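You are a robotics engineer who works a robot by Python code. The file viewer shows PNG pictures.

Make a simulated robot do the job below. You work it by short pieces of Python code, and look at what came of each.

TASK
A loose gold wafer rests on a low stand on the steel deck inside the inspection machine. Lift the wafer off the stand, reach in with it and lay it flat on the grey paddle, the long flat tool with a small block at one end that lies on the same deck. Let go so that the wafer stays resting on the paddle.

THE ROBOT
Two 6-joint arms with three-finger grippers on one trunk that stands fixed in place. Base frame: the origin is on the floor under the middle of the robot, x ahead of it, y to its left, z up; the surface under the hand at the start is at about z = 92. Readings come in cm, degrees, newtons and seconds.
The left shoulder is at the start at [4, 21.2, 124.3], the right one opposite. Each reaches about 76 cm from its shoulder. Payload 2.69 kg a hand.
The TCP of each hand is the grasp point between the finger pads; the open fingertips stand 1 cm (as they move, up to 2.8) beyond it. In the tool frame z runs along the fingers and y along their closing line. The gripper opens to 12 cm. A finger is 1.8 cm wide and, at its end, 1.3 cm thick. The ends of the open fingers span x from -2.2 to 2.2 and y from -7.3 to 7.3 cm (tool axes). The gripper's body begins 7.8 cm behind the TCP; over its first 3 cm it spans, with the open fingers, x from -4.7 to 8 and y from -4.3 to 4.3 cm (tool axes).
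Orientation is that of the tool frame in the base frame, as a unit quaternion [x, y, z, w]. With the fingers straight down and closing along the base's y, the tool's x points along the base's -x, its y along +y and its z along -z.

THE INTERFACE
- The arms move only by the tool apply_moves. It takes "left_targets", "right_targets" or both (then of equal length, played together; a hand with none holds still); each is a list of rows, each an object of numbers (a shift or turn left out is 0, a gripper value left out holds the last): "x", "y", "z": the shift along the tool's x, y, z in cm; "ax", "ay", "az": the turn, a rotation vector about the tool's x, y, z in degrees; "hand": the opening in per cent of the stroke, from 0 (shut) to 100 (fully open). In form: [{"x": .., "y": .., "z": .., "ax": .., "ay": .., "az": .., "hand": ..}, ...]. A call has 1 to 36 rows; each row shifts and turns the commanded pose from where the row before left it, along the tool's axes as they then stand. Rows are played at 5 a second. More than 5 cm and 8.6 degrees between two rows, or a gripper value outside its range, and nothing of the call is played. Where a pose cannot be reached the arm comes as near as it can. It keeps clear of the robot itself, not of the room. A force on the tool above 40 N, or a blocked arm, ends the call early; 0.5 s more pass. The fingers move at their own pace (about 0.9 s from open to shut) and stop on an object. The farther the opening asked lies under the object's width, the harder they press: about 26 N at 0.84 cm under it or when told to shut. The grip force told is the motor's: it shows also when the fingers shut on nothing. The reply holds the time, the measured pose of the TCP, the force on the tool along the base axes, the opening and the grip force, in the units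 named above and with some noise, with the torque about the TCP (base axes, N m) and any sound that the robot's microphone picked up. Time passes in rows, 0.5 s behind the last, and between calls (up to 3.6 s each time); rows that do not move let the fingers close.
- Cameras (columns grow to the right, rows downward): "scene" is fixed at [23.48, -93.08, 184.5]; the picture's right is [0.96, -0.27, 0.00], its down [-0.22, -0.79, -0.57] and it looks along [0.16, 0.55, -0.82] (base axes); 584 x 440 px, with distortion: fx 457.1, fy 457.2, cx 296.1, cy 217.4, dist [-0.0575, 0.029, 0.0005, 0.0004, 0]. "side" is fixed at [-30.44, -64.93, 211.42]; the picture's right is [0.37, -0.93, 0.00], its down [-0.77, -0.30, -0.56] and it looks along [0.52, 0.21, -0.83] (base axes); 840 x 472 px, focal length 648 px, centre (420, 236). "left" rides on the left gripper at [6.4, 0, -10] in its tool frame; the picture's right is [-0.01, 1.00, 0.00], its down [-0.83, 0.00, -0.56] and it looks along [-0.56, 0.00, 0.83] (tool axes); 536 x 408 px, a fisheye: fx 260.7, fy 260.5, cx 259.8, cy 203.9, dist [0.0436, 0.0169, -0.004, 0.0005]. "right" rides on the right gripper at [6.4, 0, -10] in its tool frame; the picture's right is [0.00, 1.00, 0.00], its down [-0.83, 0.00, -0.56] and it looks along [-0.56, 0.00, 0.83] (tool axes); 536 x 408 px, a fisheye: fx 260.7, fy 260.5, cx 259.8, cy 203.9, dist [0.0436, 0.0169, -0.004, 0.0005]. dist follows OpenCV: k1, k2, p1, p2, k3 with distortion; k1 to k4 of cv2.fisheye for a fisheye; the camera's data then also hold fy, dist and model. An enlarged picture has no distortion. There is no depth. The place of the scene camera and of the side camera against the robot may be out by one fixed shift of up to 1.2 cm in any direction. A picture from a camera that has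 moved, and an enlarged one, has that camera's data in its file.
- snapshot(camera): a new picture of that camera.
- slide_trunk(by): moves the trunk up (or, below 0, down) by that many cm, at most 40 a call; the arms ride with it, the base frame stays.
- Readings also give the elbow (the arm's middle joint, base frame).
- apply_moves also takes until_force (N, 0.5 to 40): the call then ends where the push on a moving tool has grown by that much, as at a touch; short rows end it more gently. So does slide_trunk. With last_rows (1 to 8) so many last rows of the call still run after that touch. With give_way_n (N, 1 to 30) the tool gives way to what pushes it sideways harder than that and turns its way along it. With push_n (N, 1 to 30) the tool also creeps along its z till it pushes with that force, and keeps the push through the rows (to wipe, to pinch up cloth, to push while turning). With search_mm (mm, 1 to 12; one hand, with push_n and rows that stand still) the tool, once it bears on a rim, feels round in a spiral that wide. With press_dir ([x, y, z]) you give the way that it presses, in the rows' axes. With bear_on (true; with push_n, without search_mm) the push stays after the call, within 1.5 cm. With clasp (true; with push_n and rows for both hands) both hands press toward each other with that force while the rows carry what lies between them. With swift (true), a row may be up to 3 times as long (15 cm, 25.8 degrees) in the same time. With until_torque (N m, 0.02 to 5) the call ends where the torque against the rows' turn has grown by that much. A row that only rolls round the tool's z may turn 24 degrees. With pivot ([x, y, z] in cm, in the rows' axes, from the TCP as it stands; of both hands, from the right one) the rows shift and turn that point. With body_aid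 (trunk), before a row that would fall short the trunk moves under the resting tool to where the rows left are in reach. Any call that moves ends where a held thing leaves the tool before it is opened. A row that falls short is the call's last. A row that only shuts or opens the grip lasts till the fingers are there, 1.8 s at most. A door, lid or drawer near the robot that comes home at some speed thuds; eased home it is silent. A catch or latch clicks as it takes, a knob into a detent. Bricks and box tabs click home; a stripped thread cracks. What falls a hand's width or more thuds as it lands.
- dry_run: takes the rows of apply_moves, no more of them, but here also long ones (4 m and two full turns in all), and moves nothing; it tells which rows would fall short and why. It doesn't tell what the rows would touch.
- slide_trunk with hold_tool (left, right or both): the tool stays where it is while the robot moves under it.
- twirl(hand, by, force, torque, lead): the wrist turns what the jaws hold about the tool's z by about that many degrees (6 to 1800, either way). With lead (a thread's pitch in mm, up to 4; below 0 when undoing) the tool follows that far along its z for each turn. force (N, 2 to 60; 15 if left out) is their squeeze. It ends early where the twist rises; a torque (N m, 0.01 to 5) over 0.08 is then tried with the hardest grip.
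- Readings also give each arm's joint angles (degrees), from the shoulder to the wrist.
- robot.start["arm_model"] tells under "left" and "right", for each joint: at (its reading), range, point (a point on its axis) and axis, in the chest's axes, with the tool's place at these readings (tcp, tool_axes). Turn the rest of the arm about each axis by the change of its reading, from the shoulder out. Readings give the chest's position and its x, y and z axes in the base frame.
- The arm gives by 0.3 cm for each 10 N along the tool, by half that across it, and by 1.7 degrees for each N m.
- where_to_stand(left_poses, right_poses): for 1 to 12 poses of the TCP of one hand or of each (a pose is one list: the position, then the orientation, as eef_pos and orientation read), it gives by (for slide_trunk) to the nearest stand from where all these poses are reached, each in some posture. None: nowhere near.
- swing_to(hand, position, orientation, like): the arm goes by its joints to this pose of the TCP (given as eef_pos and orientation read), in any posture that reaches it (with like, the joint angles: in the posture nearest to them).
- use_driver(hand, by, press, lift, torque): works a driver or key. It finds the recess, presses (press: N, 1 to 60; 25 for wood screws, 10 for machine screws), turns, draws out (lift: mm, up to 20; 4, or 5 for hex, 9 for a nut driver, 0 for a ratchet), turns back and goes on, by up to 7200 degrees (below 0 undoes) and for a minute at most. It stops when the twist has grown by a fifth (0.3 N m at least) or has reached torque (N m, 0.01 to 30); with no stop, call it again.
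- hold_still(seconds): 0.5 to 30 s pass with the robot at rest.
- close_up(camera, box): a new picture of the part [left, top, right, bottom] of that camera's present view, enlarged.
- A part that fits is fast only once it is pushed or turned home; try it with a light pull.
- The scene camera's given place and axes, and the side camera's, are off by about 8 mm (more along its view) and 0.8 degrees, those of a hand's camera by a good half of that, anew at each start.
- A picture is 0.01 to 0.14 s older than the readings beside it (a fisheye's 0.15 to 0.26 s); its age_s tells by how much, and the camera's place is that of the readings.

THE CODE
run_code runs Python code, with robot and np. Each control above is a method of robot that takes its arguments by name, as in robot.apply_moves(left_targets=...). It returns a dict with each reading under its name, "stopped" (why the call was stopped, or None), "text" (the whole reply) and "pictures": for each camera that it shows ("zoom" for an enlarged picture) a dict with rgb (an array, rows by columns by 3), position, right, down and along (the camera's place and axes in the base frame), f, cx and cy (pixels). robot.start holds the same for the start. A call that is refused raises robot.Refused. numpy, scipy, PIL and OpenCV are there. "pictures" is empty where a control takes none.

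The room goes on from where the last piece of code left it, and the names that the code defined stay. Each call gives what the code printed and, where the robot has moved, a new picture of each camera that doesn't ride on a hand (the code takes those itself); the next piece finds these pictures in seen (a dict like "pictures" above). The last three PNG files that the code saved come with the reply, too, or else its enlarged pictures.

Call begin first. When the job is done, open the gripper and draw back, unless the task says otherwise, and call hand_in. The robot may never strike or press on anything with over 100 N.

Request:
begin()

```text
The code runs in /workdir/runs/start0.
clock: 0.0
left_eef_pos: [55.17, 21.24, 101.81]
left_orientation: [0.0, 1.0, 0.0, 0.0]
left_ft_force: [-0.5, -0.3, 0.0]
left_moment: [0.02, 0.0, 0.01]
left_grip_width: 11.98
left_grip_force: 0.1
left_joint angles: [68.6, 0.0, 0.0, 46.1, 0.0, -114.7, 0.0]
left_elbow: [32.34, 21.25, 116.27]
right_eef_pos: [37.34, -40.13, 112.3]
right_orientation: [0.0, 1.0, 0.0, -0.001]
right_ft_force: [-0.8, 0.1, 0.2]
right_moment: [0.03, -0.01, -0.01]
right_grip_width: 12.01
right_grip_force: 0.2
right_joint angles: [-22.5, 139.2, 0.0, 97.1, 137.0, -62.2, 5.2]
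right_elbow: [14.88, -40.15, 143.72]
trunk travel left (down, up): [-37.0, 12.7]
chest position: [0.03, 0.07, 124.29]
chest axes: [[1.0, 0.0, -0.0002], [0.0, 1.0, 0.0001], [0.0002, -0.0001, 1.0]]
at 0 s; pictures: scene, side
```

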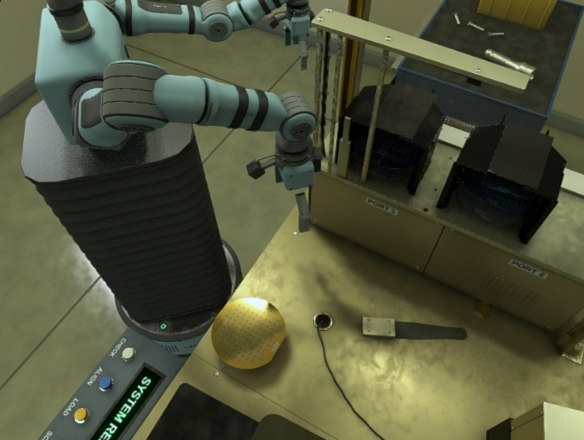

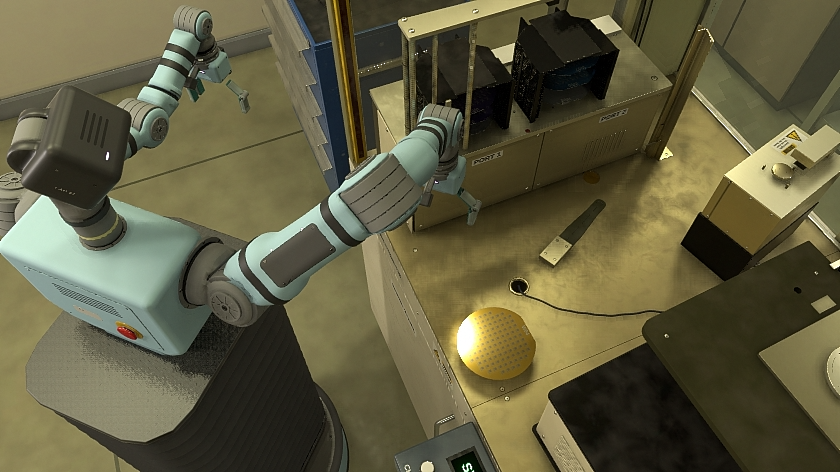

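```python
from PIL import Image
import cv2
print(robot.start.keys())
print(robot.start['arm_model'])
def save(p,name):
    Image.fromarray(np.asarray(p['rgb']).astype(np.uint8)).save(name)
r=robot.close_up(camera='scene',box=[190,270,330,390]); save(r['pictures']['zoom'],'a.png'); print({k:v for k,v in r['pictures']['zoom'].items() if k!='rgb'})
r=robot.close_up(camera='side',box=[430,280,570,400]); save(r['pictures']['zoom'],'b.png')
r=robot.snapshot(camera='right'); save(r['pictures']['right'],'c.png'); print({k:v for k,v in r['pictures']['right'].items() if k!='rgb'})
```

```text
dict_keys(['stopped', 'text', 'clock', 'left_eef_pos', 'left_orientation', 'left_ft_force', 'left_moment', 'left_grip_width', 'left_grip_force', 'left_joint angles', 'left_elbow', 'right_eef_pos', 'right_orientation', 'right_ft_force', 'right_moment', 'right_grip_width', 'right_grip_force', 'right_joint angles', 'right_elbow', 'trunk travel left (down, up)', 'chest position', 'chest axes', 'pictures', 'arm_model'])
{'left': {'at': [68.62, -0.01, 0.0, 46.11, -0.03, -114.73, -0.05], 'range': [[-66.0, 170.0], [-23.0, 147.0], [0.0, 0.0], [2.0, 144.0], [-164.0, 164.0], [-115.0, 115.0], [-172.0, 172.0]], 'point': [[3.97, 14.75, 0.01], [3.97, 21.22, 0.01], [12.16, 21.22, -3.2], [32.28, 21.21, -8.09], [40.38, 21.21, -7.41], [55.14, 21.21, -0.61], [55.14, 21.21, -6.11]], 'axis': [[0.0, -1.0, 0.0001], [0.3643, 0.0001, 0.9313], [0.0, 0.0, 0.0], [-0.0002, -1.0, 0.0002], [-0.9081, 0.0001, -0.4187], [0.0001, -1.0, -0.0004], [-0.0003, -0.0004, 1.0]], 'slides': [False, False, False, False, False, False, False], 'tcp': [55.14, 21.22, -22.65], 'tool_axes': [[-1.0, 0.0008, -0.0003], [0.0008, 1.0, 0.0004], [0.0003, 0.0004, -1.0]]}, 'right': {'at': [-22.52, 139.2, 0.0, 97.05, 137.0, -62.23, 5.19], 'range': [[-66.0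, 170.0], [-23.0, 147.0], [0.0, 0.0], [2.0, 144.0], [-164.0, 164.0], [-115.0, 115.0], [-172.0, 172.0]], 'point': [[3.97, -14.72, 0.01], [3.97, -21.19, 0.01], [6.52, -26.94, 6.16], [15.03, -40.35, 19.45], [22.88, -41.53, 17.69], [37.19, -40.23, 10.12], [37.19, -40.23, 4.62]], 'axis': [[0.0, -1.0, 0.0001], [-0.9239, 0.0, 0.3827], [0.0, 0.0, 0.0], [0.2501, 0.757, 0.6036], [0.8813, 0.0802, -0.4657], [0.0905, -0.9959, -0.0002], [0.0003, 0.0002, -1.0]], 'slides': [False, False, False, False, False, False, False], 'tcp': [37.2, -40.22, -11.92], 'tool_axes': [[-1.0, -0.0001, -0.0003], [-0.0001, 1.0, 0.0002], [0.0003, 0.0002, -1.0]]}}
{'position': array([ 23.48, -93.08, 184.5 ]), 'right': array([ 0.9625, -0.2714,  0.    ]), 'down': array([-0.2221, -0.7876, -0.5747]), 'along': array([ 0.156 ,  0.5532, -0.8183]), 'f': 1662.6, 'cx': 424.8, 'cy': -191.4, 'age_s': 0.081}
{'position': array([ 30.82, -40.23, 122.16]), 'right': array([-0.0041,  1.    ,  0.0027]), 'down': array([0.831 , 0.002 , 0.5563]), 'along': array([ 0.5562,  0.0046, -0.831 ]), 'f': 260.7, 'cx': 259.8, 'cy': 203.9, 'fy': 260.5, 'dist': array([ 0.0436,  0.0169, -0.004 ,  0.0005]), 'model': 'fisheye', 'age_s': 0.181}
at 0 s; pictures: a.png, b.png, c.png
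```

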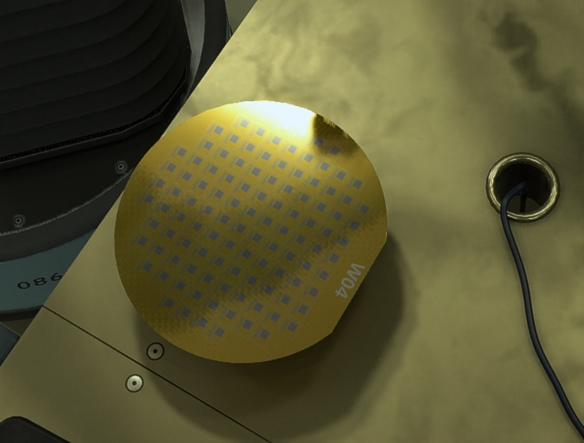

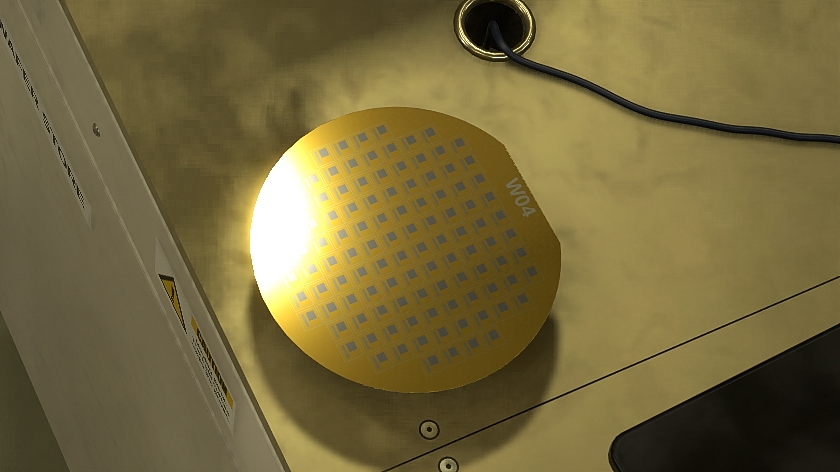

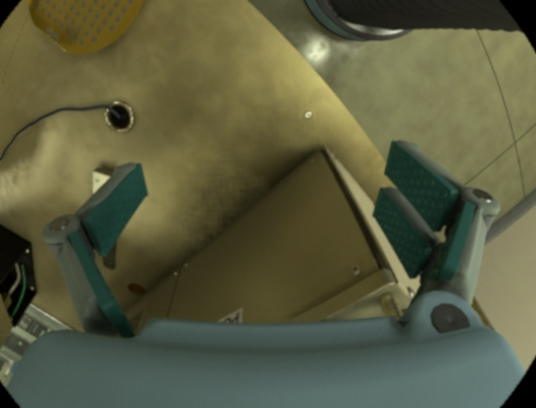

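```python
from scipy.spatial.transform import Rotation as Rot
Z={}
def zoom(cam,box,name):
    r=robot.close_up(camera=cam,box=box); p=r['pictures']['zoom']; Z[name]=p; save(p,name+'.png'); return p
def snap(cam,name):
    r=robot.snapshot(camera=cam); p=r['pictures'][cam]; Z[name]=p; save(p,name+'.png'); return p
def ray(p,u,v):
    fx=p['f']; fy=p.get('fy',fx)
    K=np.array([[fx,0,p['cx']],[0,fy,p['cy']],[0,0,1]])
    pt=np.array([[[u,v]]],float)
    if p.get('model')=='fisheye':
        x,y=cv2.fisheye.undistortPoints(pt,K,np.array(p['dist'],float))[0,0]
    elif p.get('dist') is not None:
        x,y=cv2.undistortPoints(pt,K,np.array(p['dist'],float))[0,0]
    else: x,y=(u-p['cx'])/fx,(v-p['cy'])/fy
    d=x*np.array(p['right'])+y*np.array(p['down'])+np.array(p['along'])
    return np.array(p['position'],float),d/np.linalg.norm(d)
def onz(p,u,v,z):
    o,d=ray(p,u,v); return o+d*(z-o[2])/d[2]
def tri(*obs):
    A=np.zeros((3,3));b=np.zeros(3);R=[]
    for p,u,v in obs:
        o,d=ray(p,u,v);M=np.eye(3)-np.outer(d,d);A+=M;b+=M@o;R.append((o,M))
    X=np.linalg.solve(A,b)
    return X,[round(float(np.linalg.norm(M@(X-o))),2) for o,M in R]
def proj(p,X):
    X=np.atleast_2d(X)-np.array(p['position'])
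    c=np.stack([X@p['right'],X@p['down'],X@p['along']],1)
    fx=p['f']; fy=p.get('fy',fx)
    K=np.array([[fx,0,p['cx']],[0,fy,p['cy']],[0,0,1]])
    if p.get('model')=='fisheye':
        return cv2.fisheye.projectPoints(c[None].astype(float),np.zeros(3),np.zeros(3),K,np.array(p['dist'],float))[0][0]
    d=np.array(p['dist'],float) if p.get('dist') is not None else np.zeros(5)
    return cv2.projectPoints(c.astype(float),np.zeros(3),np.zeros(3),K,d)[0][:,0]
Z['c0']=r['pictures']['right']
zoom('scene',[350,280,490,385],'pad_sc')
zoom('side',[500,180,660,290],'pad_si')
zoom('scene',[190,270,330,390],'waf_sc')
zoom('side',[430,280,570,400],'waf_si')
snap('scene','sc0');snap('side','si0')
for n in ['waf_si','pad_sc','pad_si']: save(Z[n],n+'.png')
```

```text
at 0 s; pictures: waf_si.png, pad_sc.png, pad_si.png
```

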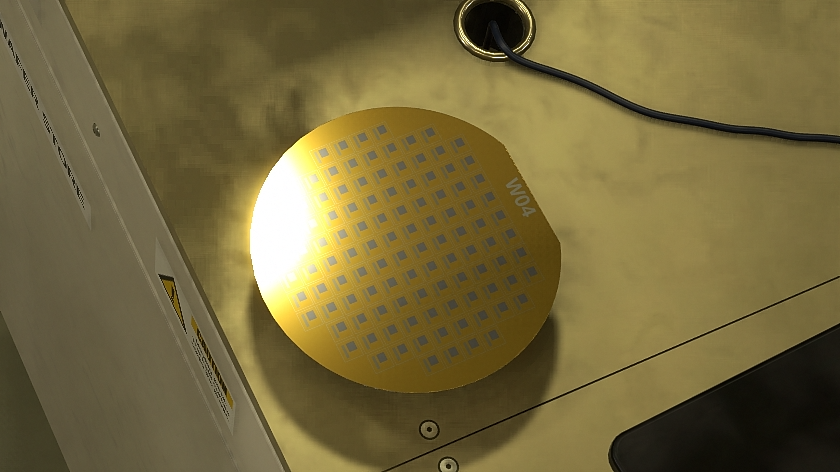

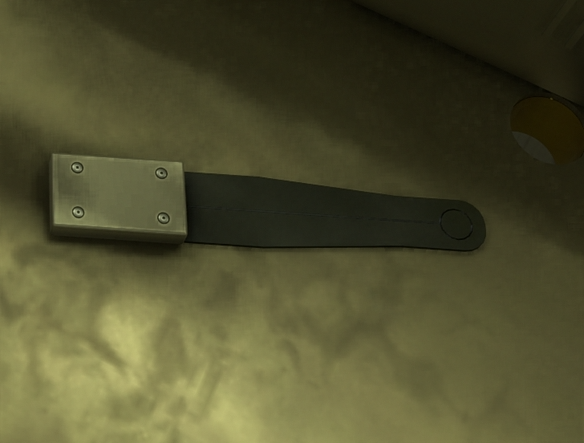

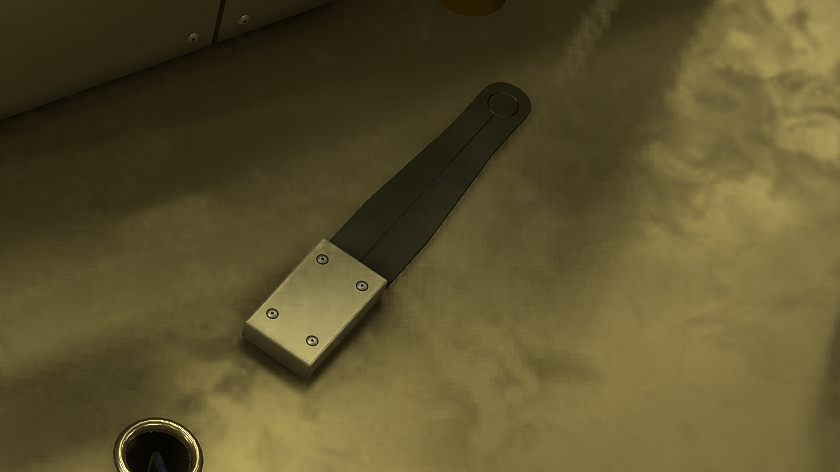

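```python
np.set_printoptions(precision=2,suppress=True)
a,b=Z['pad_sc'],Z['pad_si']
for n,(p,q) in dict(s1=((77,167),(272,314)),s2=((161,173),(322,259)),s3=((163,218),(362,286)),s4=((78,212),(312,341)),ring=((456,224),(503,104)),neckL=((260,177),(372,195)),neckR=((262,247),(427,244))).items():
    print(n,tri((a,*p),(b,*q)))
a,b=Z['waf_sc'],Z['waf_si']
for n,(p,q) in dict(f1=((386,240),(505,146)),f2=((332,334),(560,243)),sc1=((155,351),(429,429)),sc2=((134,383),(448,465)),grom=((523,187),(495,28))).items():
    print(n,tri((a,*p),(b,*q)))
```

```text
s1 (array([ 47.39, -62.43,  96.64]), [0.18, 0.18])
s2 (array([ 51.22, -63.9 ,  96.9 ]), [0.14, 0.14])
s3 (array([ 50.39, -66.12,  96.94]), [0.18, 0.18])
s4 (array([ 46.59, -64.64,  96.67]), [0.2, 0.2])
ring (array([ 64.11, -70.13,  96.68]), [0.12, 0.12])
neckL (array([ 55.94, -65.3 ,  96.75]), [0.06, 0.06])
neckR (array([ 54.74, -68.51,  95.97]), [0.21, 0.21])
f1 (array([ 30.  , -61.98,  99.02]), [0.32, 0.32])
f2 (array([ 26.07, -65.93,  98.76]), [0.28, 0.28])
sc1 (array([ 16.78, -62.77,  94.06]), [0.32, 0.32])
sc2 (array([ 15.39, -64.14,  94.08]), [0.32, 0.32])
grom (array([ 38.65, -59.48,  94.79]), [0.26, 0.26])
at 0 s; pictures: none, as the robot has not moved
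```

```python
zoom('side',[330,0,840,287],'e1')
zoom('side',[330,200,840,472],'e2')
zoom('scene',[0,200,320,440],'e3')
```

```text
at 0 s; pictures: e1.png, e2.png, e3.png
```

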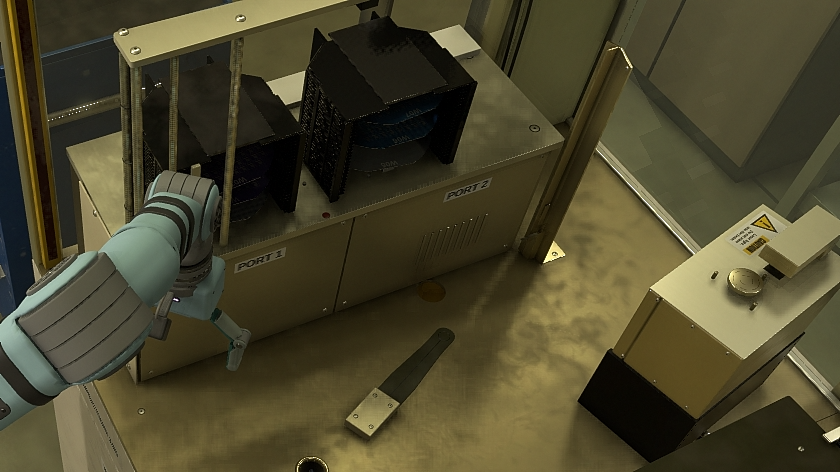

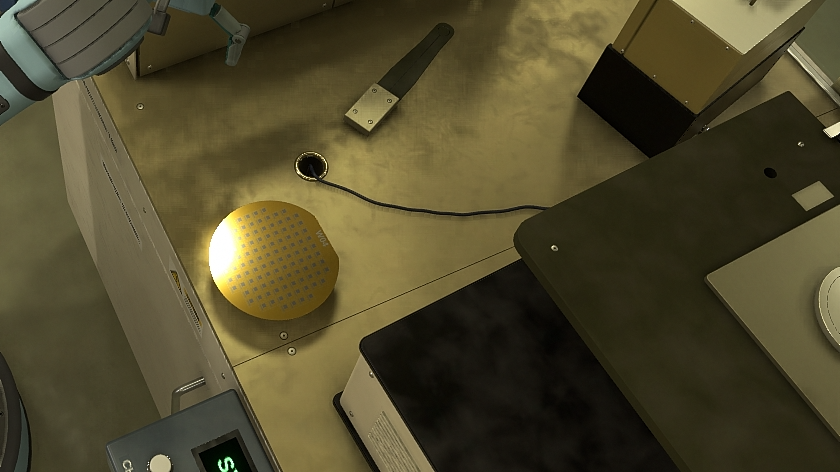

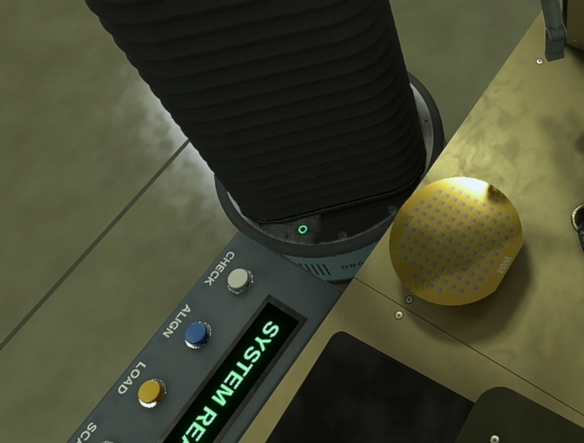

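```python
e1,e2=Z['e1'],Z['e2']
for n,(p,u,v) in dict(cabA=(e1,138,383),cabB=(e1,525,252),edge1=(e2,80,85),edge2=(e2,233,367),blkbox=(e2,335,400),align1=(e2,578,95),align2=(e2,650,157),grom=(e2,311,165),scr=(e2,140,106)).items():
    print(n,onz(p,u,v,92))
S={'r':robot.start}
def upd(r):
    S['r']=r; return r
def pose(r=None):
    r=r or S['r']
    return np.array(r['right_eef_pos'],float),Rot.from_quat(r['right_orientation'])
def ori(yaw,pitch,roll=0):
    # z along heading yaw, pitched down by pitch; roll 0: tool y horizontal, camera (+x) on top when horizontal
    y,p=np.radians(yaw),np.radians(pitch)
    z=np.array([np.cos(y)*np.cos(p),np.sin(y)*np.cos(p),-np.sin(p)])
    x=np.array([np.cos(y)*np.sin(p),np.sin(y)*np.sin(p),np.cos(p)])
    R=Rot.from_matrix(np.stack([x,np.cross(z,x),z],1))
    return R*Rot.from_euler('z',roll,degrees=True)
def rows_to(P0,R0,P1,R1,step=3.0,astep=6.0,hand=None,n=None):
    dv=(R0.inv()*R1).as_rotvec()
    if n is None: n=max(1,int(np.ceil(max(np.linalg.norm(np.array(P1)-P0)/step,np.degrees(np.linalg.norm(dv))/astep))))
    rows=[];Rc=R0;d=(np.array(P1)-P0)/n
    for i in range(n):
        s=Rc.inv().apply(d);a=np.degrees(dv/n)
        row=dict(x=float(s[0]),y=float(s[1]),z=float(s[2]),ax=float(a[0]),ay=float(a[1]),az=float(a[2]))
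        if hand is not None: row['hand']=hand
        rows.append(row);Rc=Rc*Rot.from_rotvec(dv/n)
    return rows
def show(r):
    P,R=pose(r)
    print('stopped',r['stopped'],'P',P,'z',R.apply([0,0,1]).round(3).tolist(),'y',R.apply([0,1,0]).round(3).tolist(),'F',r['right_ft_force'],'M',r['right_moment'],'w',r['right_grip_width'],'gf',r['right_grip_force'],'J',r['right_joint angles'],'elb',r['right_elbow'],'chest',r['chest position'][2])
def go(P1,R1,step=3.0,astep=6.0,hand=None,n=None,**kw):
    P0,R0=pose()
    r=upd(robot.apply_moves(right_targets=rows_to(P0,R0,P1,R1,step,astep,hand,n),**kw)); show(r); return r
def dry(P1,R1):
    P0,R0=pose()
    r=robot.dry_run(right_targets=rows_to(P0,R0,P1,R1,4.5,8)); print(r['text'])
print(ori(0,90,180).as_quat(), ori(180,90).as_quat())
dry([27,-50,114],ori(-45,90,180))
for roll in (90,-90):
  for yaw in (-30,-45,-60,-75):
    a=[22.5-6*np.cos(np.radians(yaw)),-58.5-6*np.sin(np.radians(yaw)),96]+list(ori(yaw,0,roll).as_quat())
    r=robot.where_to_stand(right_poses=[list(map(float,a))]); print(roll,yaw,r['text'])
```

```text
cabA [ 44.73 -33.59  92.  ]
cabB [ 87.5  -78.07  92.  ]
edge1 [ 40.89 -26.88  92.  ]
edge2 [ 11.67 -58.73  92.  ]
blkbox [ 12.29 -70.63  92.  ]
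align1 [ 63.9  -89.55  92.  ]
align2 [ 57.62 -99.69  92.  ]
grom [ 40.43 -59.39  92.  ]
scr [ 40.73 -35.65  92.  ]
[ 0. -1.  0. -0.] [ 0.  1.  0. -0.]
right hand would fall short: row 6 (row 6: joint 5 at its end (1 is at the shoulder); short by 1.4 cm and 4.0 degrees; the last pose is in reach with the trunk moved by -5.0 cm; with body_aid the robot looks for a place from which the rows are in reach)
90 -30 by: 10.0
90 -45 by: 0.0
90 -60 by: 0.0
90 -75 by: 0.0
-90 -30 by: 10.0
-90 -45 by: 0.0
-90 -60 by: 0.0
-90 -75 by: 0.0
at 0 s; pictures: scene, side
```

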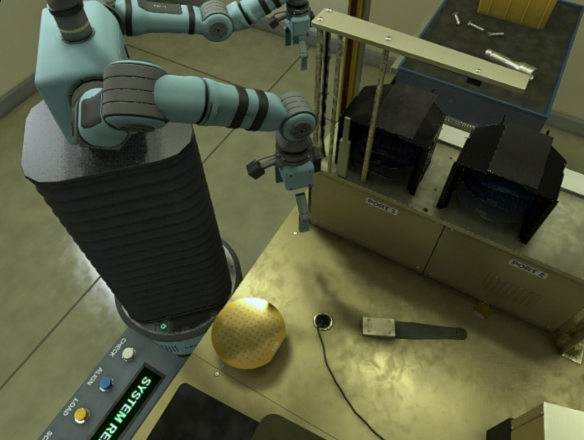

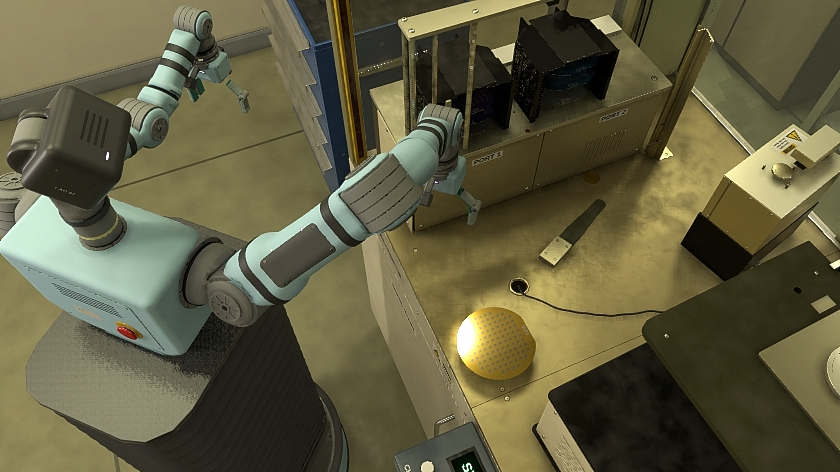

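```python
from scipy.optimize import least_squares
M=robot.start['arm_model']['right']
at=np.array(M['at']);pts=np.array(M['point']);axs=np.array(M['axis']);rng=np.array(M['range'])
R0t=np.array(M['tool_axes']).T
idx=[0,1,3,4,5,6]
def fk(q,cz=124.29):
    R=np.eye(3);t=np.zeros(3);J=[]
    for i in range(7):
        J.append(R@pts[i]+t)
        if i==2: continue
        Ri=Rot.from_rotvec(axs[i]/np.linalg.norm(axs[i])*np.radians(q[i]-at[i])).as_matrix()
        t=R@(pts[i]-Ri@pts[i])+t;R=R@Ri
    c=np.array([0.03,0.07,cz])
    return R@np.array(M['tcp'])+t+c,Rot.from_matrix(R@R0t),np.array(J)+c
def ik(P,R,cz=124.29,q0=None,tries=20):
    sols=[];rs=np.random.RandomState(0)
    def full(x):
        q=np.zeros(7);q[idx]=x;return q
    def res(x):
        p,r,_=fk(full(x),cz);return np.r_[p-P,20*(r*R.inv()).as_rotvec()]
    for k in range(tries if q0 is None else 1):
        x0=rs.uniform(rng[idx,0],rng[idx,1]) if q0 is None else np.clip(np.array(q0)[idx],rng[idx,0]+.01,rng[idx,1]-.01)
        s=least_squares(res,x0,bounds=(rng[idx,0],rng[idx,1]),max_nfev=40)
        if q0 is not None: return full(s.x),np.sqrt(2*s.cost)
        if s.cost<0.01 and not any(np.abs(s.x-y[idx]).max()<3 for y in sols): sols.append(full(s.x))
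    return sols
np.set_printoptions(precision=1,suppress=True,linewidth=160)
for cz in (124.3,134):
 for roll in (90,-90):
  for yaw in (-45,-65):
    P=np.array([22.5-6*np.cos(np.radians(yaw)),-58.5-6*np.sin(np.radians(yaw)),96])
    for q in ik(P,ori(yaw,0,roll),cz,tries=10): print(cz,roll,yaw,q,'elb',fk(q,cz)[2][3],'wr',fk(q,cz)[2][5])
for cz in (124.3,114):
 for roll in (90,-90):
  for yaw in (-21,-50):
    P=np.array([59.5-6*np.cos(np.radians(yaw)),-68-6*np.sin(np.radians(yaw)),95])
    for q in ik(P,ori(yaw,18,roll),cz,tries=10): print('place',cz,roll,yaw,q,'elb',fk(q,cz)[2][3],'wr',fk(q,cz)[2][5])
```

```text
124.3 90 -65 [-45.   37.9   0.  120.9 -64.4 -84.7  18.8] elb [-10.4 -39.1 106. ] wr [ 10.6 -33.1  96. ]
124.3 90 -65 [ -45.    38.     0.   120.9  115.6   84.8 -161.2] elb [-10.4 -39.2 106. ] wr [ 10.6 -33.1  96. ]
124.3 -90 -65 [-45.   38.    0.  120.8 115.6  84.7  18.8] elb [-10.4 -39.1 106. ] wr [ 10.7 -33.1  96. ]
124.3 -90 -65 [ -44.9   37.9    0.   120.8  -64.5  -84.7 -161.2] elb [-10.4 -39.1 106. ] wr [ 10.7 -33.1  96. ]
134 90 -45 [-46.5  32.9   0.   89.4 -93.4 -60.9  56.8] elb [-11.9 -37.  115. ] wr [  2.7 -38.7  96. ]
134 90 -45 [ -46.5   32.9    0.    89.5   86.7   60.9 -123.3] elb [-11.9 -37.  115. ] wr [  2.7 -38.7  96. ]
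134 90 -65 [-34.1  23.3   0.   94.5 -79.7 -70.3  32.1] elb [ -8.8 -32.7 110.2] wr [ 10.6 -33.1  96. ]
134 90 -65 [ -34.1   23.3    0.    94.5  100.3   70.3 -148. ] elb [ -8.8 -32.7 110.2] wr [ 10.6 -33.1  96. ]
134 -90 -45 [-46.5  32.9   0.   89.4  86.6  60.9  56.7] elb [-11.9 -37.  115. ] wr [  2.7 -38.7  96. ]
134 -90 -45 [ -46.4   32.8    0.    89.4  -93.4  -60.9 -123.2] elb [-11.9 -37.  115. ] wr [  2.7 -38.7  96. ]
134 -90 -65 [-34.1  23.3   0.   94.4 100.3  70.2  32.1] elb [ -8.8 -32.7 110.1] wr [ 10.7 -33.1  96. ]
134 -90 -65 [ -34.1   23.3    0.    94.4  -79.7  -70.2 -147.9] elb [ -8.8 -32.7 110.1] wr [ 10.7 -33.1  96. ]
place 124.3 90 -21 [  36.    45.9    0.    27.4  110.2  -19.8 -169. ] elb [ 18.2 -42.2 109.5] wr [ 34.3 -58.3 101.8]
place 124.3 90 -21 [ 36.   45.9   0.   27.4 -69.8  19.8  11.1] elb [ 18.2 -42.2 109.4] wr [ 34.3 -58.3 101.8]
place 124.3 90 -50 [ 36.5  32.7   0.   43.7 -34.7 -29.6 -24. ] elb [ 20.9 -37.  106.1] wr [ 42.2 -47.3 101.8]
place 124.3 -90 -21 [ 36.   45.9   0.   27.4 110.2 -19.8  11. ] elb [ 18.2 -42.2 109.4] wr [ 34.3 -58.3 101.8]
place 124.3 -90 -21 [  36.    45.9    0.    27.4  -69.8   19.7 -168.9] elb [ 18.2 -42.2 109.4] wr [ 34.3 -58.3 101.8]
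place 124.3 -90 -50 [ 36.5  32.7   0.   43.7 -34.8 -29.6 156. ] elb [ 20.9 -37.  106.1] wr [ 42.2 -47.3 101.8]
place 124.3 -90 -50 [ 36.5  32.7   0.   43.7 145.2  29.6 -24. ] elb [ 20.9 -37.  106.1] wr [ 42.2 -47.3 101.8]
place 114 90 -21 [  27.6   56.2    0.    56.6   62.1  -25.5 -104.9] elb [ 14.  -45.5 100.9] wr [ 34.3 -58.3 101.8]
place 114 90 -21 [  27.6   56.2    0.    56.6 -117.9   25.5   75.1] elb [ 14.  -45.5 100.9] wr [ 34.3 -58.3 101.8]
place 114 90 -50 [ 36.7  38.8   0.   65.3 -14.3 -48.1 -43.6] elb [ 19.9 -39.5  97.4] wr [ 42.2 -47.4 101.8]
place 114 -90 -21 [ 27.6  56.2   0.   56.7  62.1 -25.5  75.2] elb [ 14.  -45.5 100.9] wr [ 34.3 -58.3 101.8]
place 114 -90 -21 [  27.6   56.2    0.    56.6 -117.9   25.5 -104.9] elb [ 14.  -45.5 100.9] wr [ 34.3 -58.3 101.8]
place 114 -90 -50 [ 36.7  38.8   0.   65.3 -14.3 -48.1 136.4] elb [ 19.9 -39.5  97.4] wr [ 42.2 -47.3 101.8]
at 0 s; pictures: none, as the robot has not moved
```

```python
q=np.array(S['r']['right_joint angles'])
for P,R in [([33,-52,110],ori(-20,90,180)),([42,-58,106],ori(-25,85,180)),([48,-64,104],ori(-30,80,180)),([26,-58,108],ori(-30,90,180)),([20,-52,108],ori(-30,90,180))]:
    qq,e=ik(np.array(P,float),R,124.3,q0=q); print(P,qq,round(e,2),fk(qq)[2][3]); dry(P,R)
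```

```text
[33, -52, 110] [-13.7 114.9   0.   85.3 115.9 -78.4  15.6] 0.0 [  9.6 -47.7 135.7]
every row is in reach
[42, -58, 106] [-55.  131.4   0.   45.3 153.8 -66.7  -9.1] 0.0 [ 21.5 -43.1 133.1]
every row is in reach
[48, -64, 104] [-66.  132.3   0.   34.1 163.3 -56.4 -10.2] 3.61 [ 23.2 -42.8 129.8]
right hand would fall short: row 6, 7 (row 6: joint 1, 4 at its end (1 is at the shoulder); short by 2.7 cm and 3.0 degrees; no clear posture reaches the last pose from here; it does with the tool turned by [-15.0, -26.0, 0.0] degrees about the base axes; with body_aid the robot looks for a place from which the rows are in reach)
[26, -58, 108] [  13.6   90.     0.    75.8   87.1 -107.1   15.5] 1.86 [  6.7 -50.4 125. ]
right hand would fall short: row 4, 5 (row 4: the arm can't take that pose from this posture; short by 3.0 cm and 4.0 degrees; the last pose is in reach with the trunk moved by -10.0 cm; with body_aid the robot looks for a place from which the rows are in reach)
[20, -52, 108] [  11.5   91.5    0.    90.1   93.3 -115.    30.6] 6.87 [  6.6 -50.4 125.6]
right hand would fall short: row 3, 4, 5 (row 3: the arm can't take that pose from this posture; short by 3.0 cm and 4.0 degrees; no clear posture reaches the last pose from here; with body_aid the robot looks for a place from which the rows are in reach)
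at 0 s; pictures: scene, side
```

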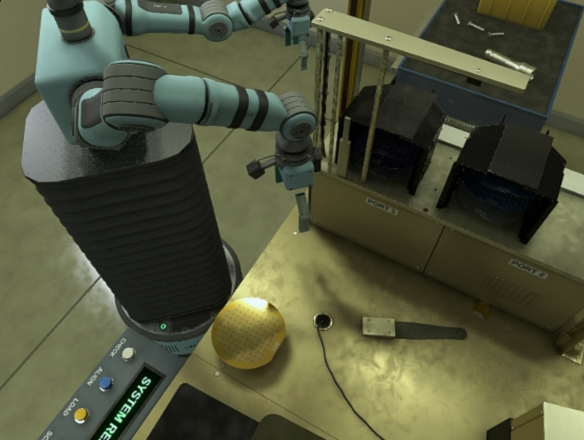

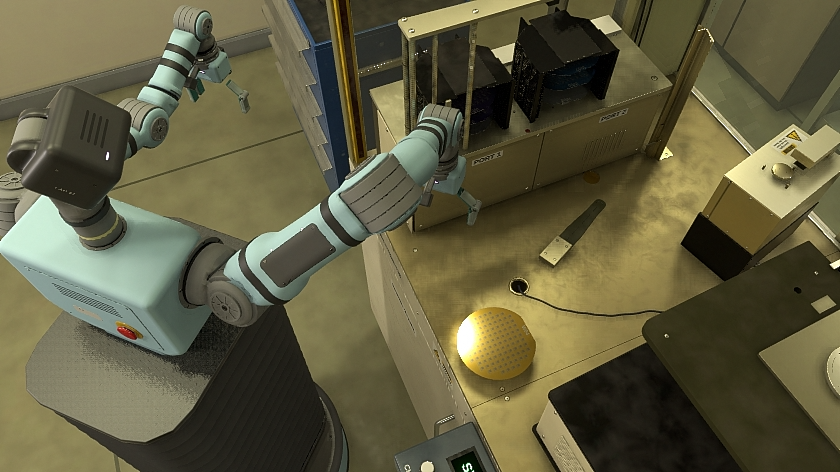

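```python
np.set_printoptions(precision=2,suppress=True,linewidth=160)
RD={}
def hs(name):
    r=upd(robot.hold_still(seconds=0.5)); RD[name]=r
    p=snap('right',name)
    im=Image.fromarray(np.asarray(p['rgb']).astype(np.uint8)); im.resize((im.width*2,im.height*2),Image.BICUBIC).save(name+'.png')
    return p
go([33,-52,110],ori(-20,90,180)); hs('h1')
go([42,-58,106],ori(-25,85,180)); hs('h2')
```

```text
stopped None P [ 32.84 -52.37 110.01] z [0.005, 0.005, -1.0] y [0.341, 0.94, 0.007] F [0.7, 0.2, 0.3] M [0.02, 0.0, 0.01] w 12.01 gf 0.1 J [-13.1, 114.3, 0.0, 84.8, 115.7, -78.9, 15.1] elb [9.55, -48.09, 135.52] chest 124.29
stopped None P [ 41.66 -57.92 105.89] z [0.075, -0.039, -0.996] y [0.42, 0.907, -0.004] F [0.8, -0.7, 0.6] M [-0.03, 0.04, 0.01] w 12.01 gf 0.1 J [-53.1, 130.8, 0.0, 48.0, 151.7, -65.8, -7.8] elb [20.97, -43.49, 133.76] chest 124.29
at 4 s; pictures: scene, side, h1.png, h2.png
```

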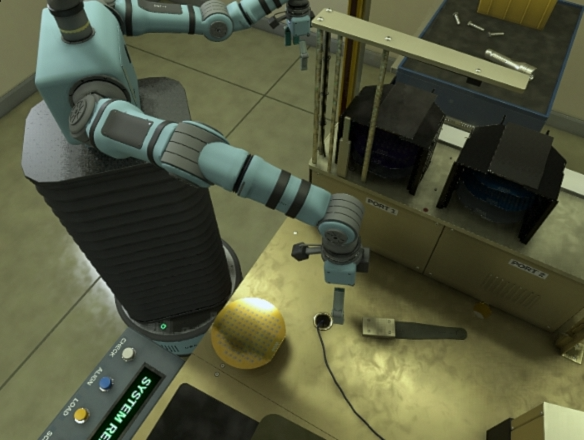

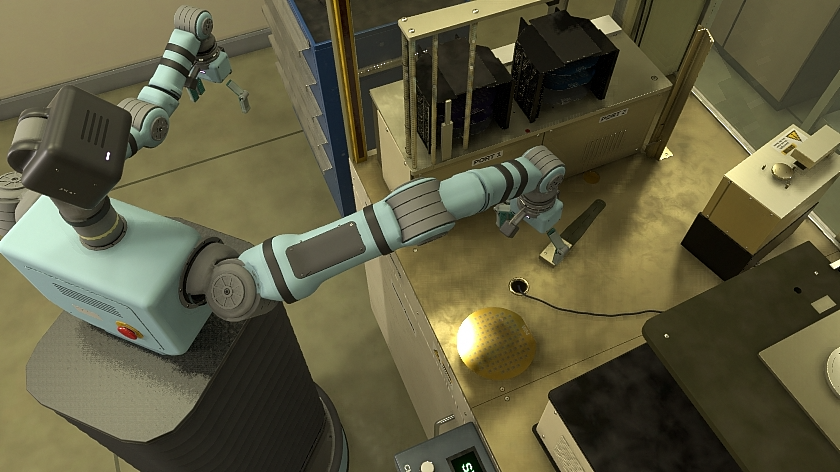

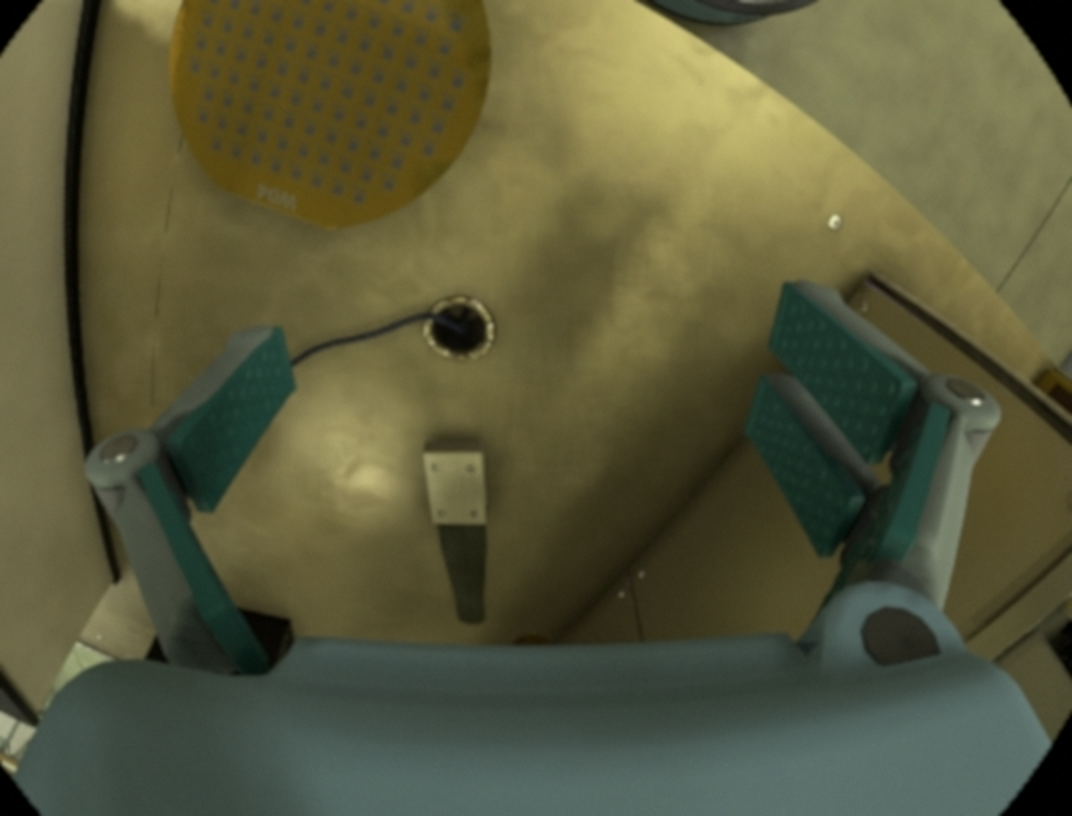

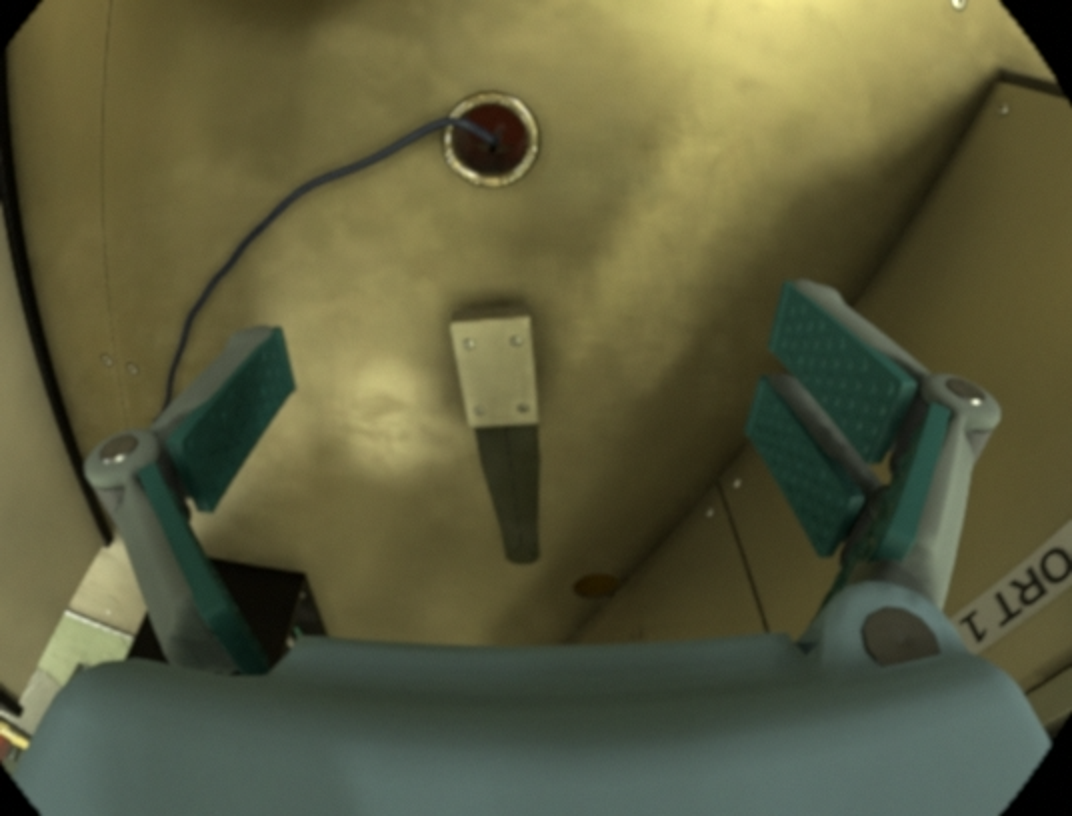

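```python
zoom('right',[170,140,350,300],'h2z')
zoom('right',[190,20,310,120],'h2g')
print({k:v for k,v in Z['h2z'].items() if k!='rgb'})
```

```text
{'position': array([ 35.15, -54.89, 115.25]), 'right': array([ 0.42,  0.91, -0.  ]), 'down': array([ 0.71, -0.32,  0.63]), 'along': array([ 0.57, -0.26, -0.78]), 'f': 719.1, 'cx': 267.3, 'cy': 217.5, 'age_s': 0.187}
at 4 s; pictures: h2z.png, h2g.png
```

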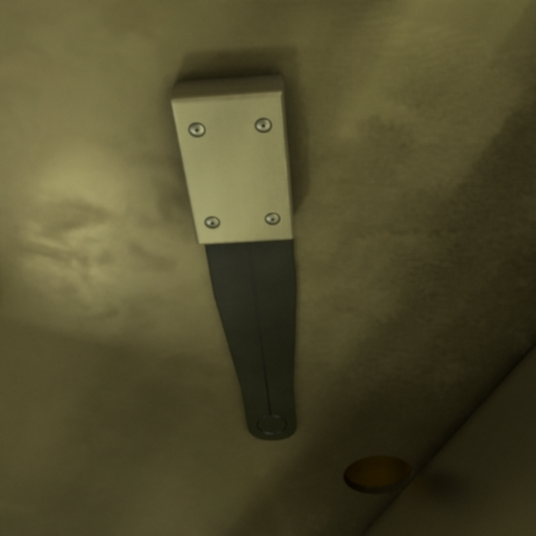

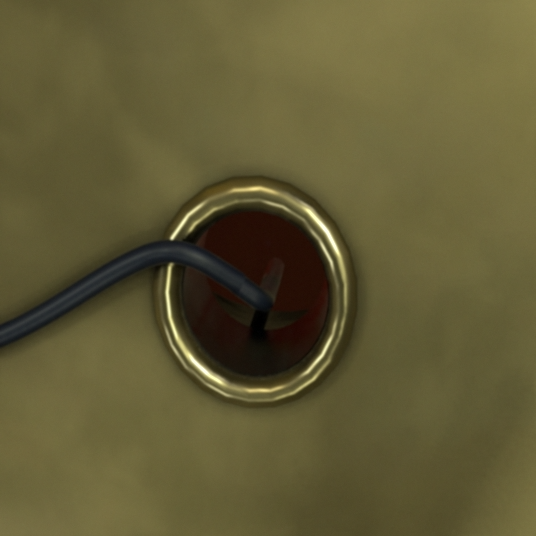

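```python
def plan(seq,cz=None,q=None):
    P0,R0=pose(); q=np.array(S['r']['right_joint angles']) if q is None else q
    cz=cz or S['r']['chest position'][2]
    for P,R in seq:
        P=np.array(P,float);dv=(R0.inv()*R).as_rotvec();emax=0;jump=0
        n=int(max(2,np.linalg.norm(P-P0)/2,np.degrees(np.linalg.norm(dv))/5))
        for s in np.linspace(0,1,n+1)[1:]:
            qn,e=ik(P0+(P-P0)*s,R0*Rot.from_rotvec(dv*s),cz,q0=q);emax=max(emax,e);jump=max(jump,np.abs(qn-q).max());q=qn
        J=fk(q,cz)[2]
        print(P,'q',q.round(0),'emax',round(emax,2),'jump',round(jump),'elb',J[3].round(0),'wr',J[5].round(0))
        P0,R0=P,R
for roll in (90,270):
    print(roll)
    plan([([42,-60,108],ori(-40,70,(180+roll)/2)),([50,-66,104],ori(-45,50,roll)),([55,-68,102],ori(-45,35,roll)),([35,-62,108],ori(-55,30,roll)),([22,-56,108],ori(-60,20,roll))])
```

```text
90
[ 42. -60. 108.] q [-34. 123.   0.  69. 122. -50. -19.] emax 0.0 jump 5 elb [ 15. -46. 136.] wr [ 36. -55. 129.]
[ 50. -66. 104.] q [-62. 131.   0.  53. 133. -21. -59.] emax 0.0 jump 7 elb [ 22. -43. 131.] wr [ 40. -56. 121.]
[ 55. -68. 102.] q [-66. 132.   0.  59.  45. -11.  30.] emax 3.26 jump 40 elb [ 23. -43. 130.] wr [ 40. -54. 116.]
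[ 35. -62. 108.] q [-14.  90.   0. 112.  23. -82.   5.] emax 3.92 jump 19 elb [  7. -50. 124.] wr [ 29. -44. 118.]
[ 22. -56. 108.] q [ -46.   82.    0.  141.  -17. -115.   29.] emax 6.62 jump 14 elb [  3. -50. 119.] wr [ 17. -34. 109.]
270
[ 42. -60. 108.] q [-34. 123.   0.  69. 122. -50.  71.] emax 0.0 jump 7 elb [ 15. -46. 136.] wr [ 36. -55. 129.]
[ 50. -66. 104.] q [-62. 131.   0.  53. 133. -21. 121.] emax 0.0 jump 6 elb [ 22. -43. 131.] wr [ 40. -56. 121.]
[ 55. -68. 102.] q [-66. 132.   0.  55.  83.  -8. 172.] emax 3.55 jump 40 elb [ 23. -43. 130.] wr [ 40. -55. 118.]
[ 35. -62. 108.] q [ -4.  82.   0. 111.  22. -86. 172.] emax 4.18 jump 62 elb [  6. -50. 120.] wr [ 30. -44. 119.]
[ 22. -56. 108.] q [ -28.   58.    0.  144.  -32. -115.  172.] emax 7.75 jump 11 elb [ -1. -46. 109.] wr [ 18. -31. 110.]
at 4 s; pictures: none, as the robot has not moved
```

```python
go([42,-60,108],ori(-40,70,135)); hs('h3'); zoom('right',[150,100,370,320],'h3z')
go([50,-66,105],ori(-45,52,90)); hs('h4')
```

```text
stopped None P [ 42.13 -59.87 108.13] z [0.264, -0.221, -0.939] y [-0.052, 0.969, -0.243] F [0.4, 0.0, 0.2] M [0.0, 0.01, 0.01] w 12.01 gf 0.1 J [-34.0, 122.8, 0.0, 69.6, 122.1, -49.9, -18.6] elb [15.06, -45.71, 135.82] chest 124.29
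stopped None P [ 50.12 -66.   105.2 ] z [0.437, -0.431, -0.789] y [-0.557, 0.559, -0.614] F [0.2, -0.1, -1.7] M [0.02, -0.03, 0.01] w 12.01 gf 0.0 J [-61.1, 131.4, 0.0, 49.3, 140.5, -26.5, -66.8] elb [22.49, -42.97, 131.19] chest 124.29
at 9 s; pictures: scene, side, h3.png, h3z.png, h4.png
```

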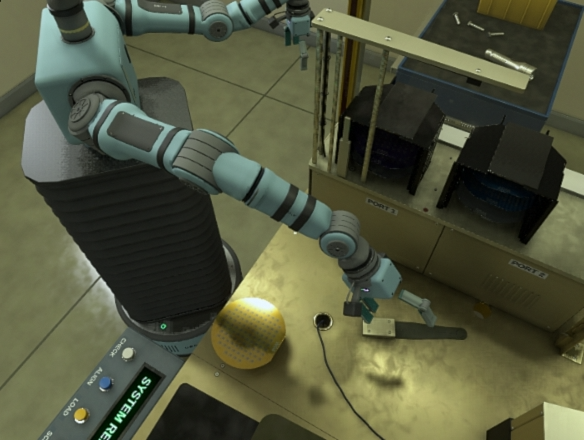

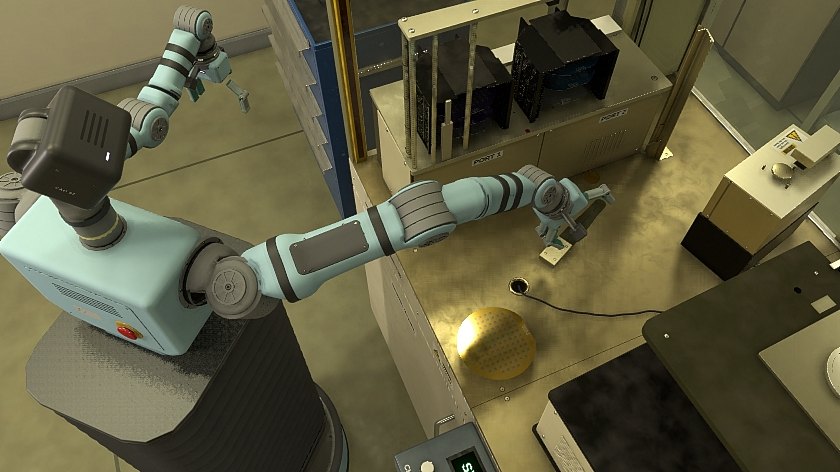

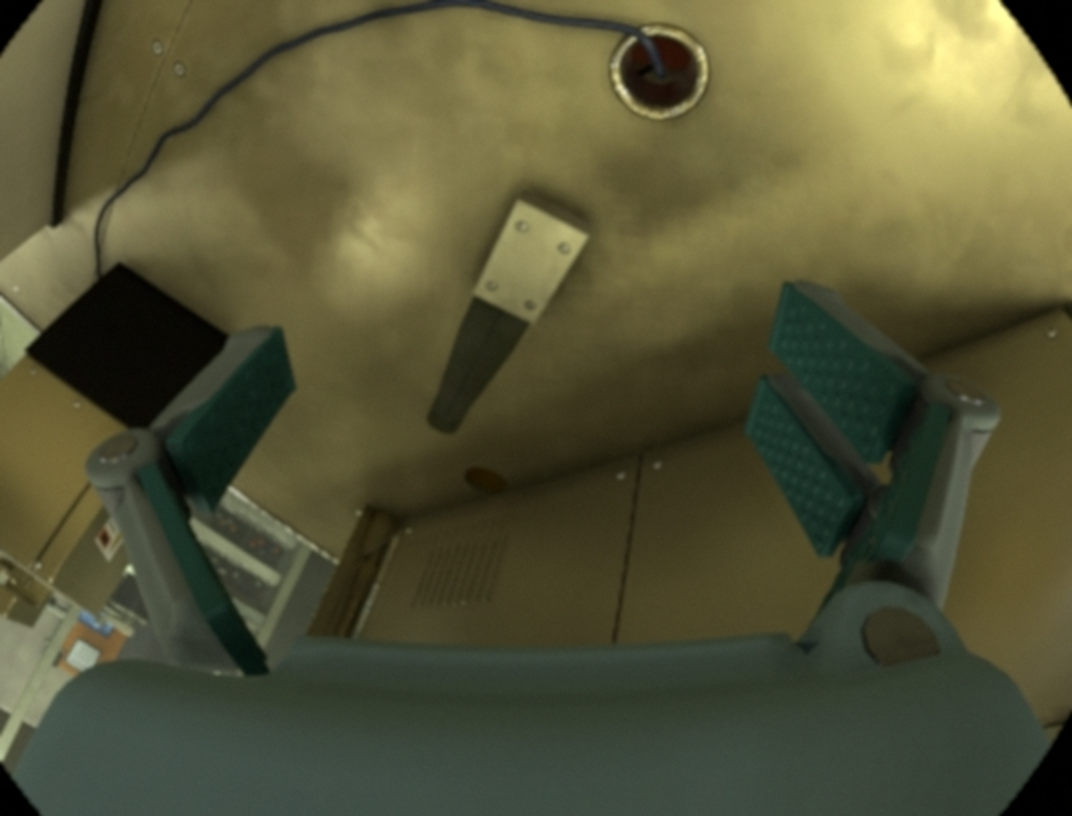

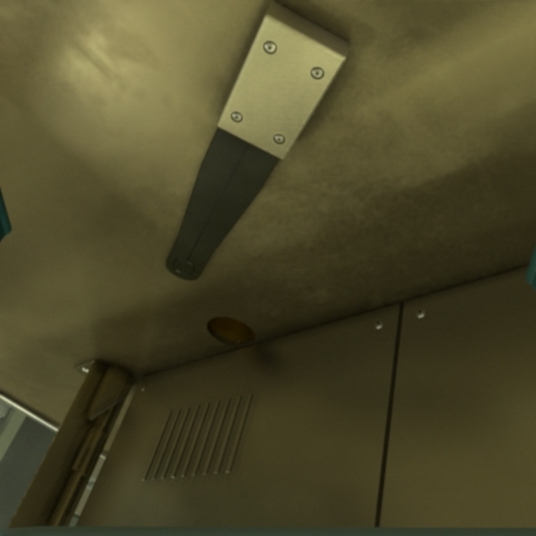

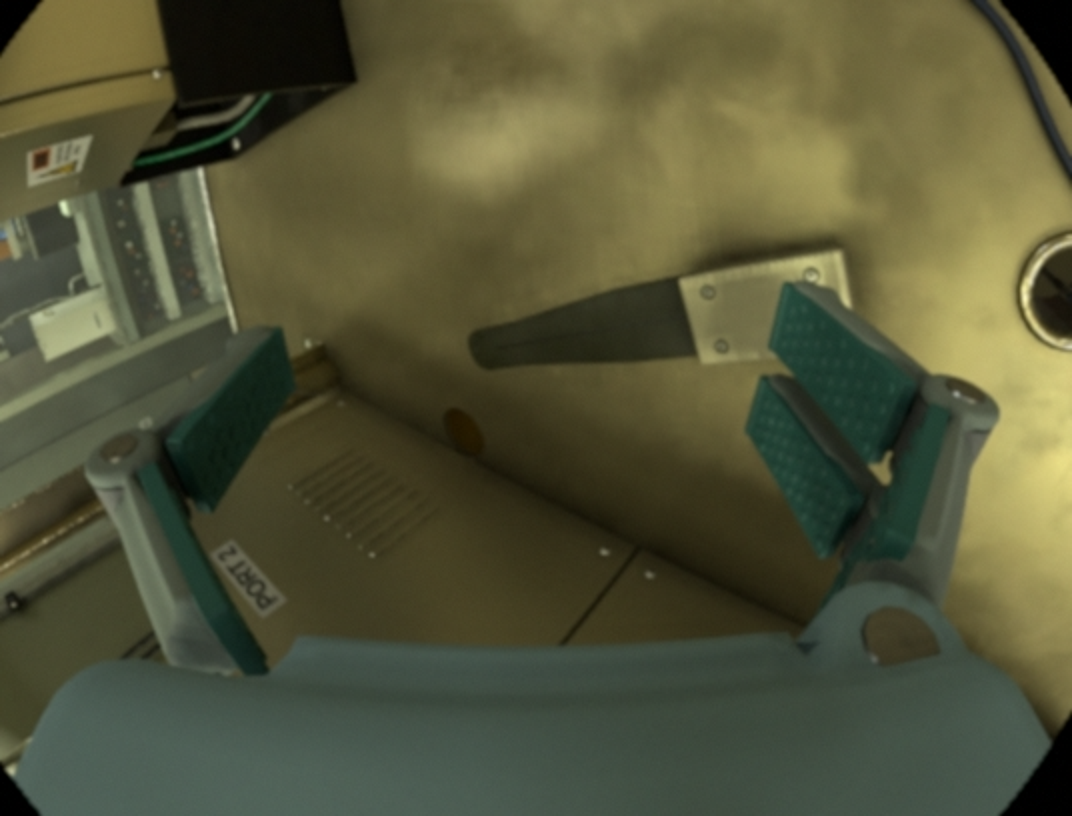

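```python
zoom('right',[220,90,440,250],'h4z')
zoom('right',[215,140,305,230],'h4t')
```

```text
at 9 s; pictures: h4z.png, h4t.png
```

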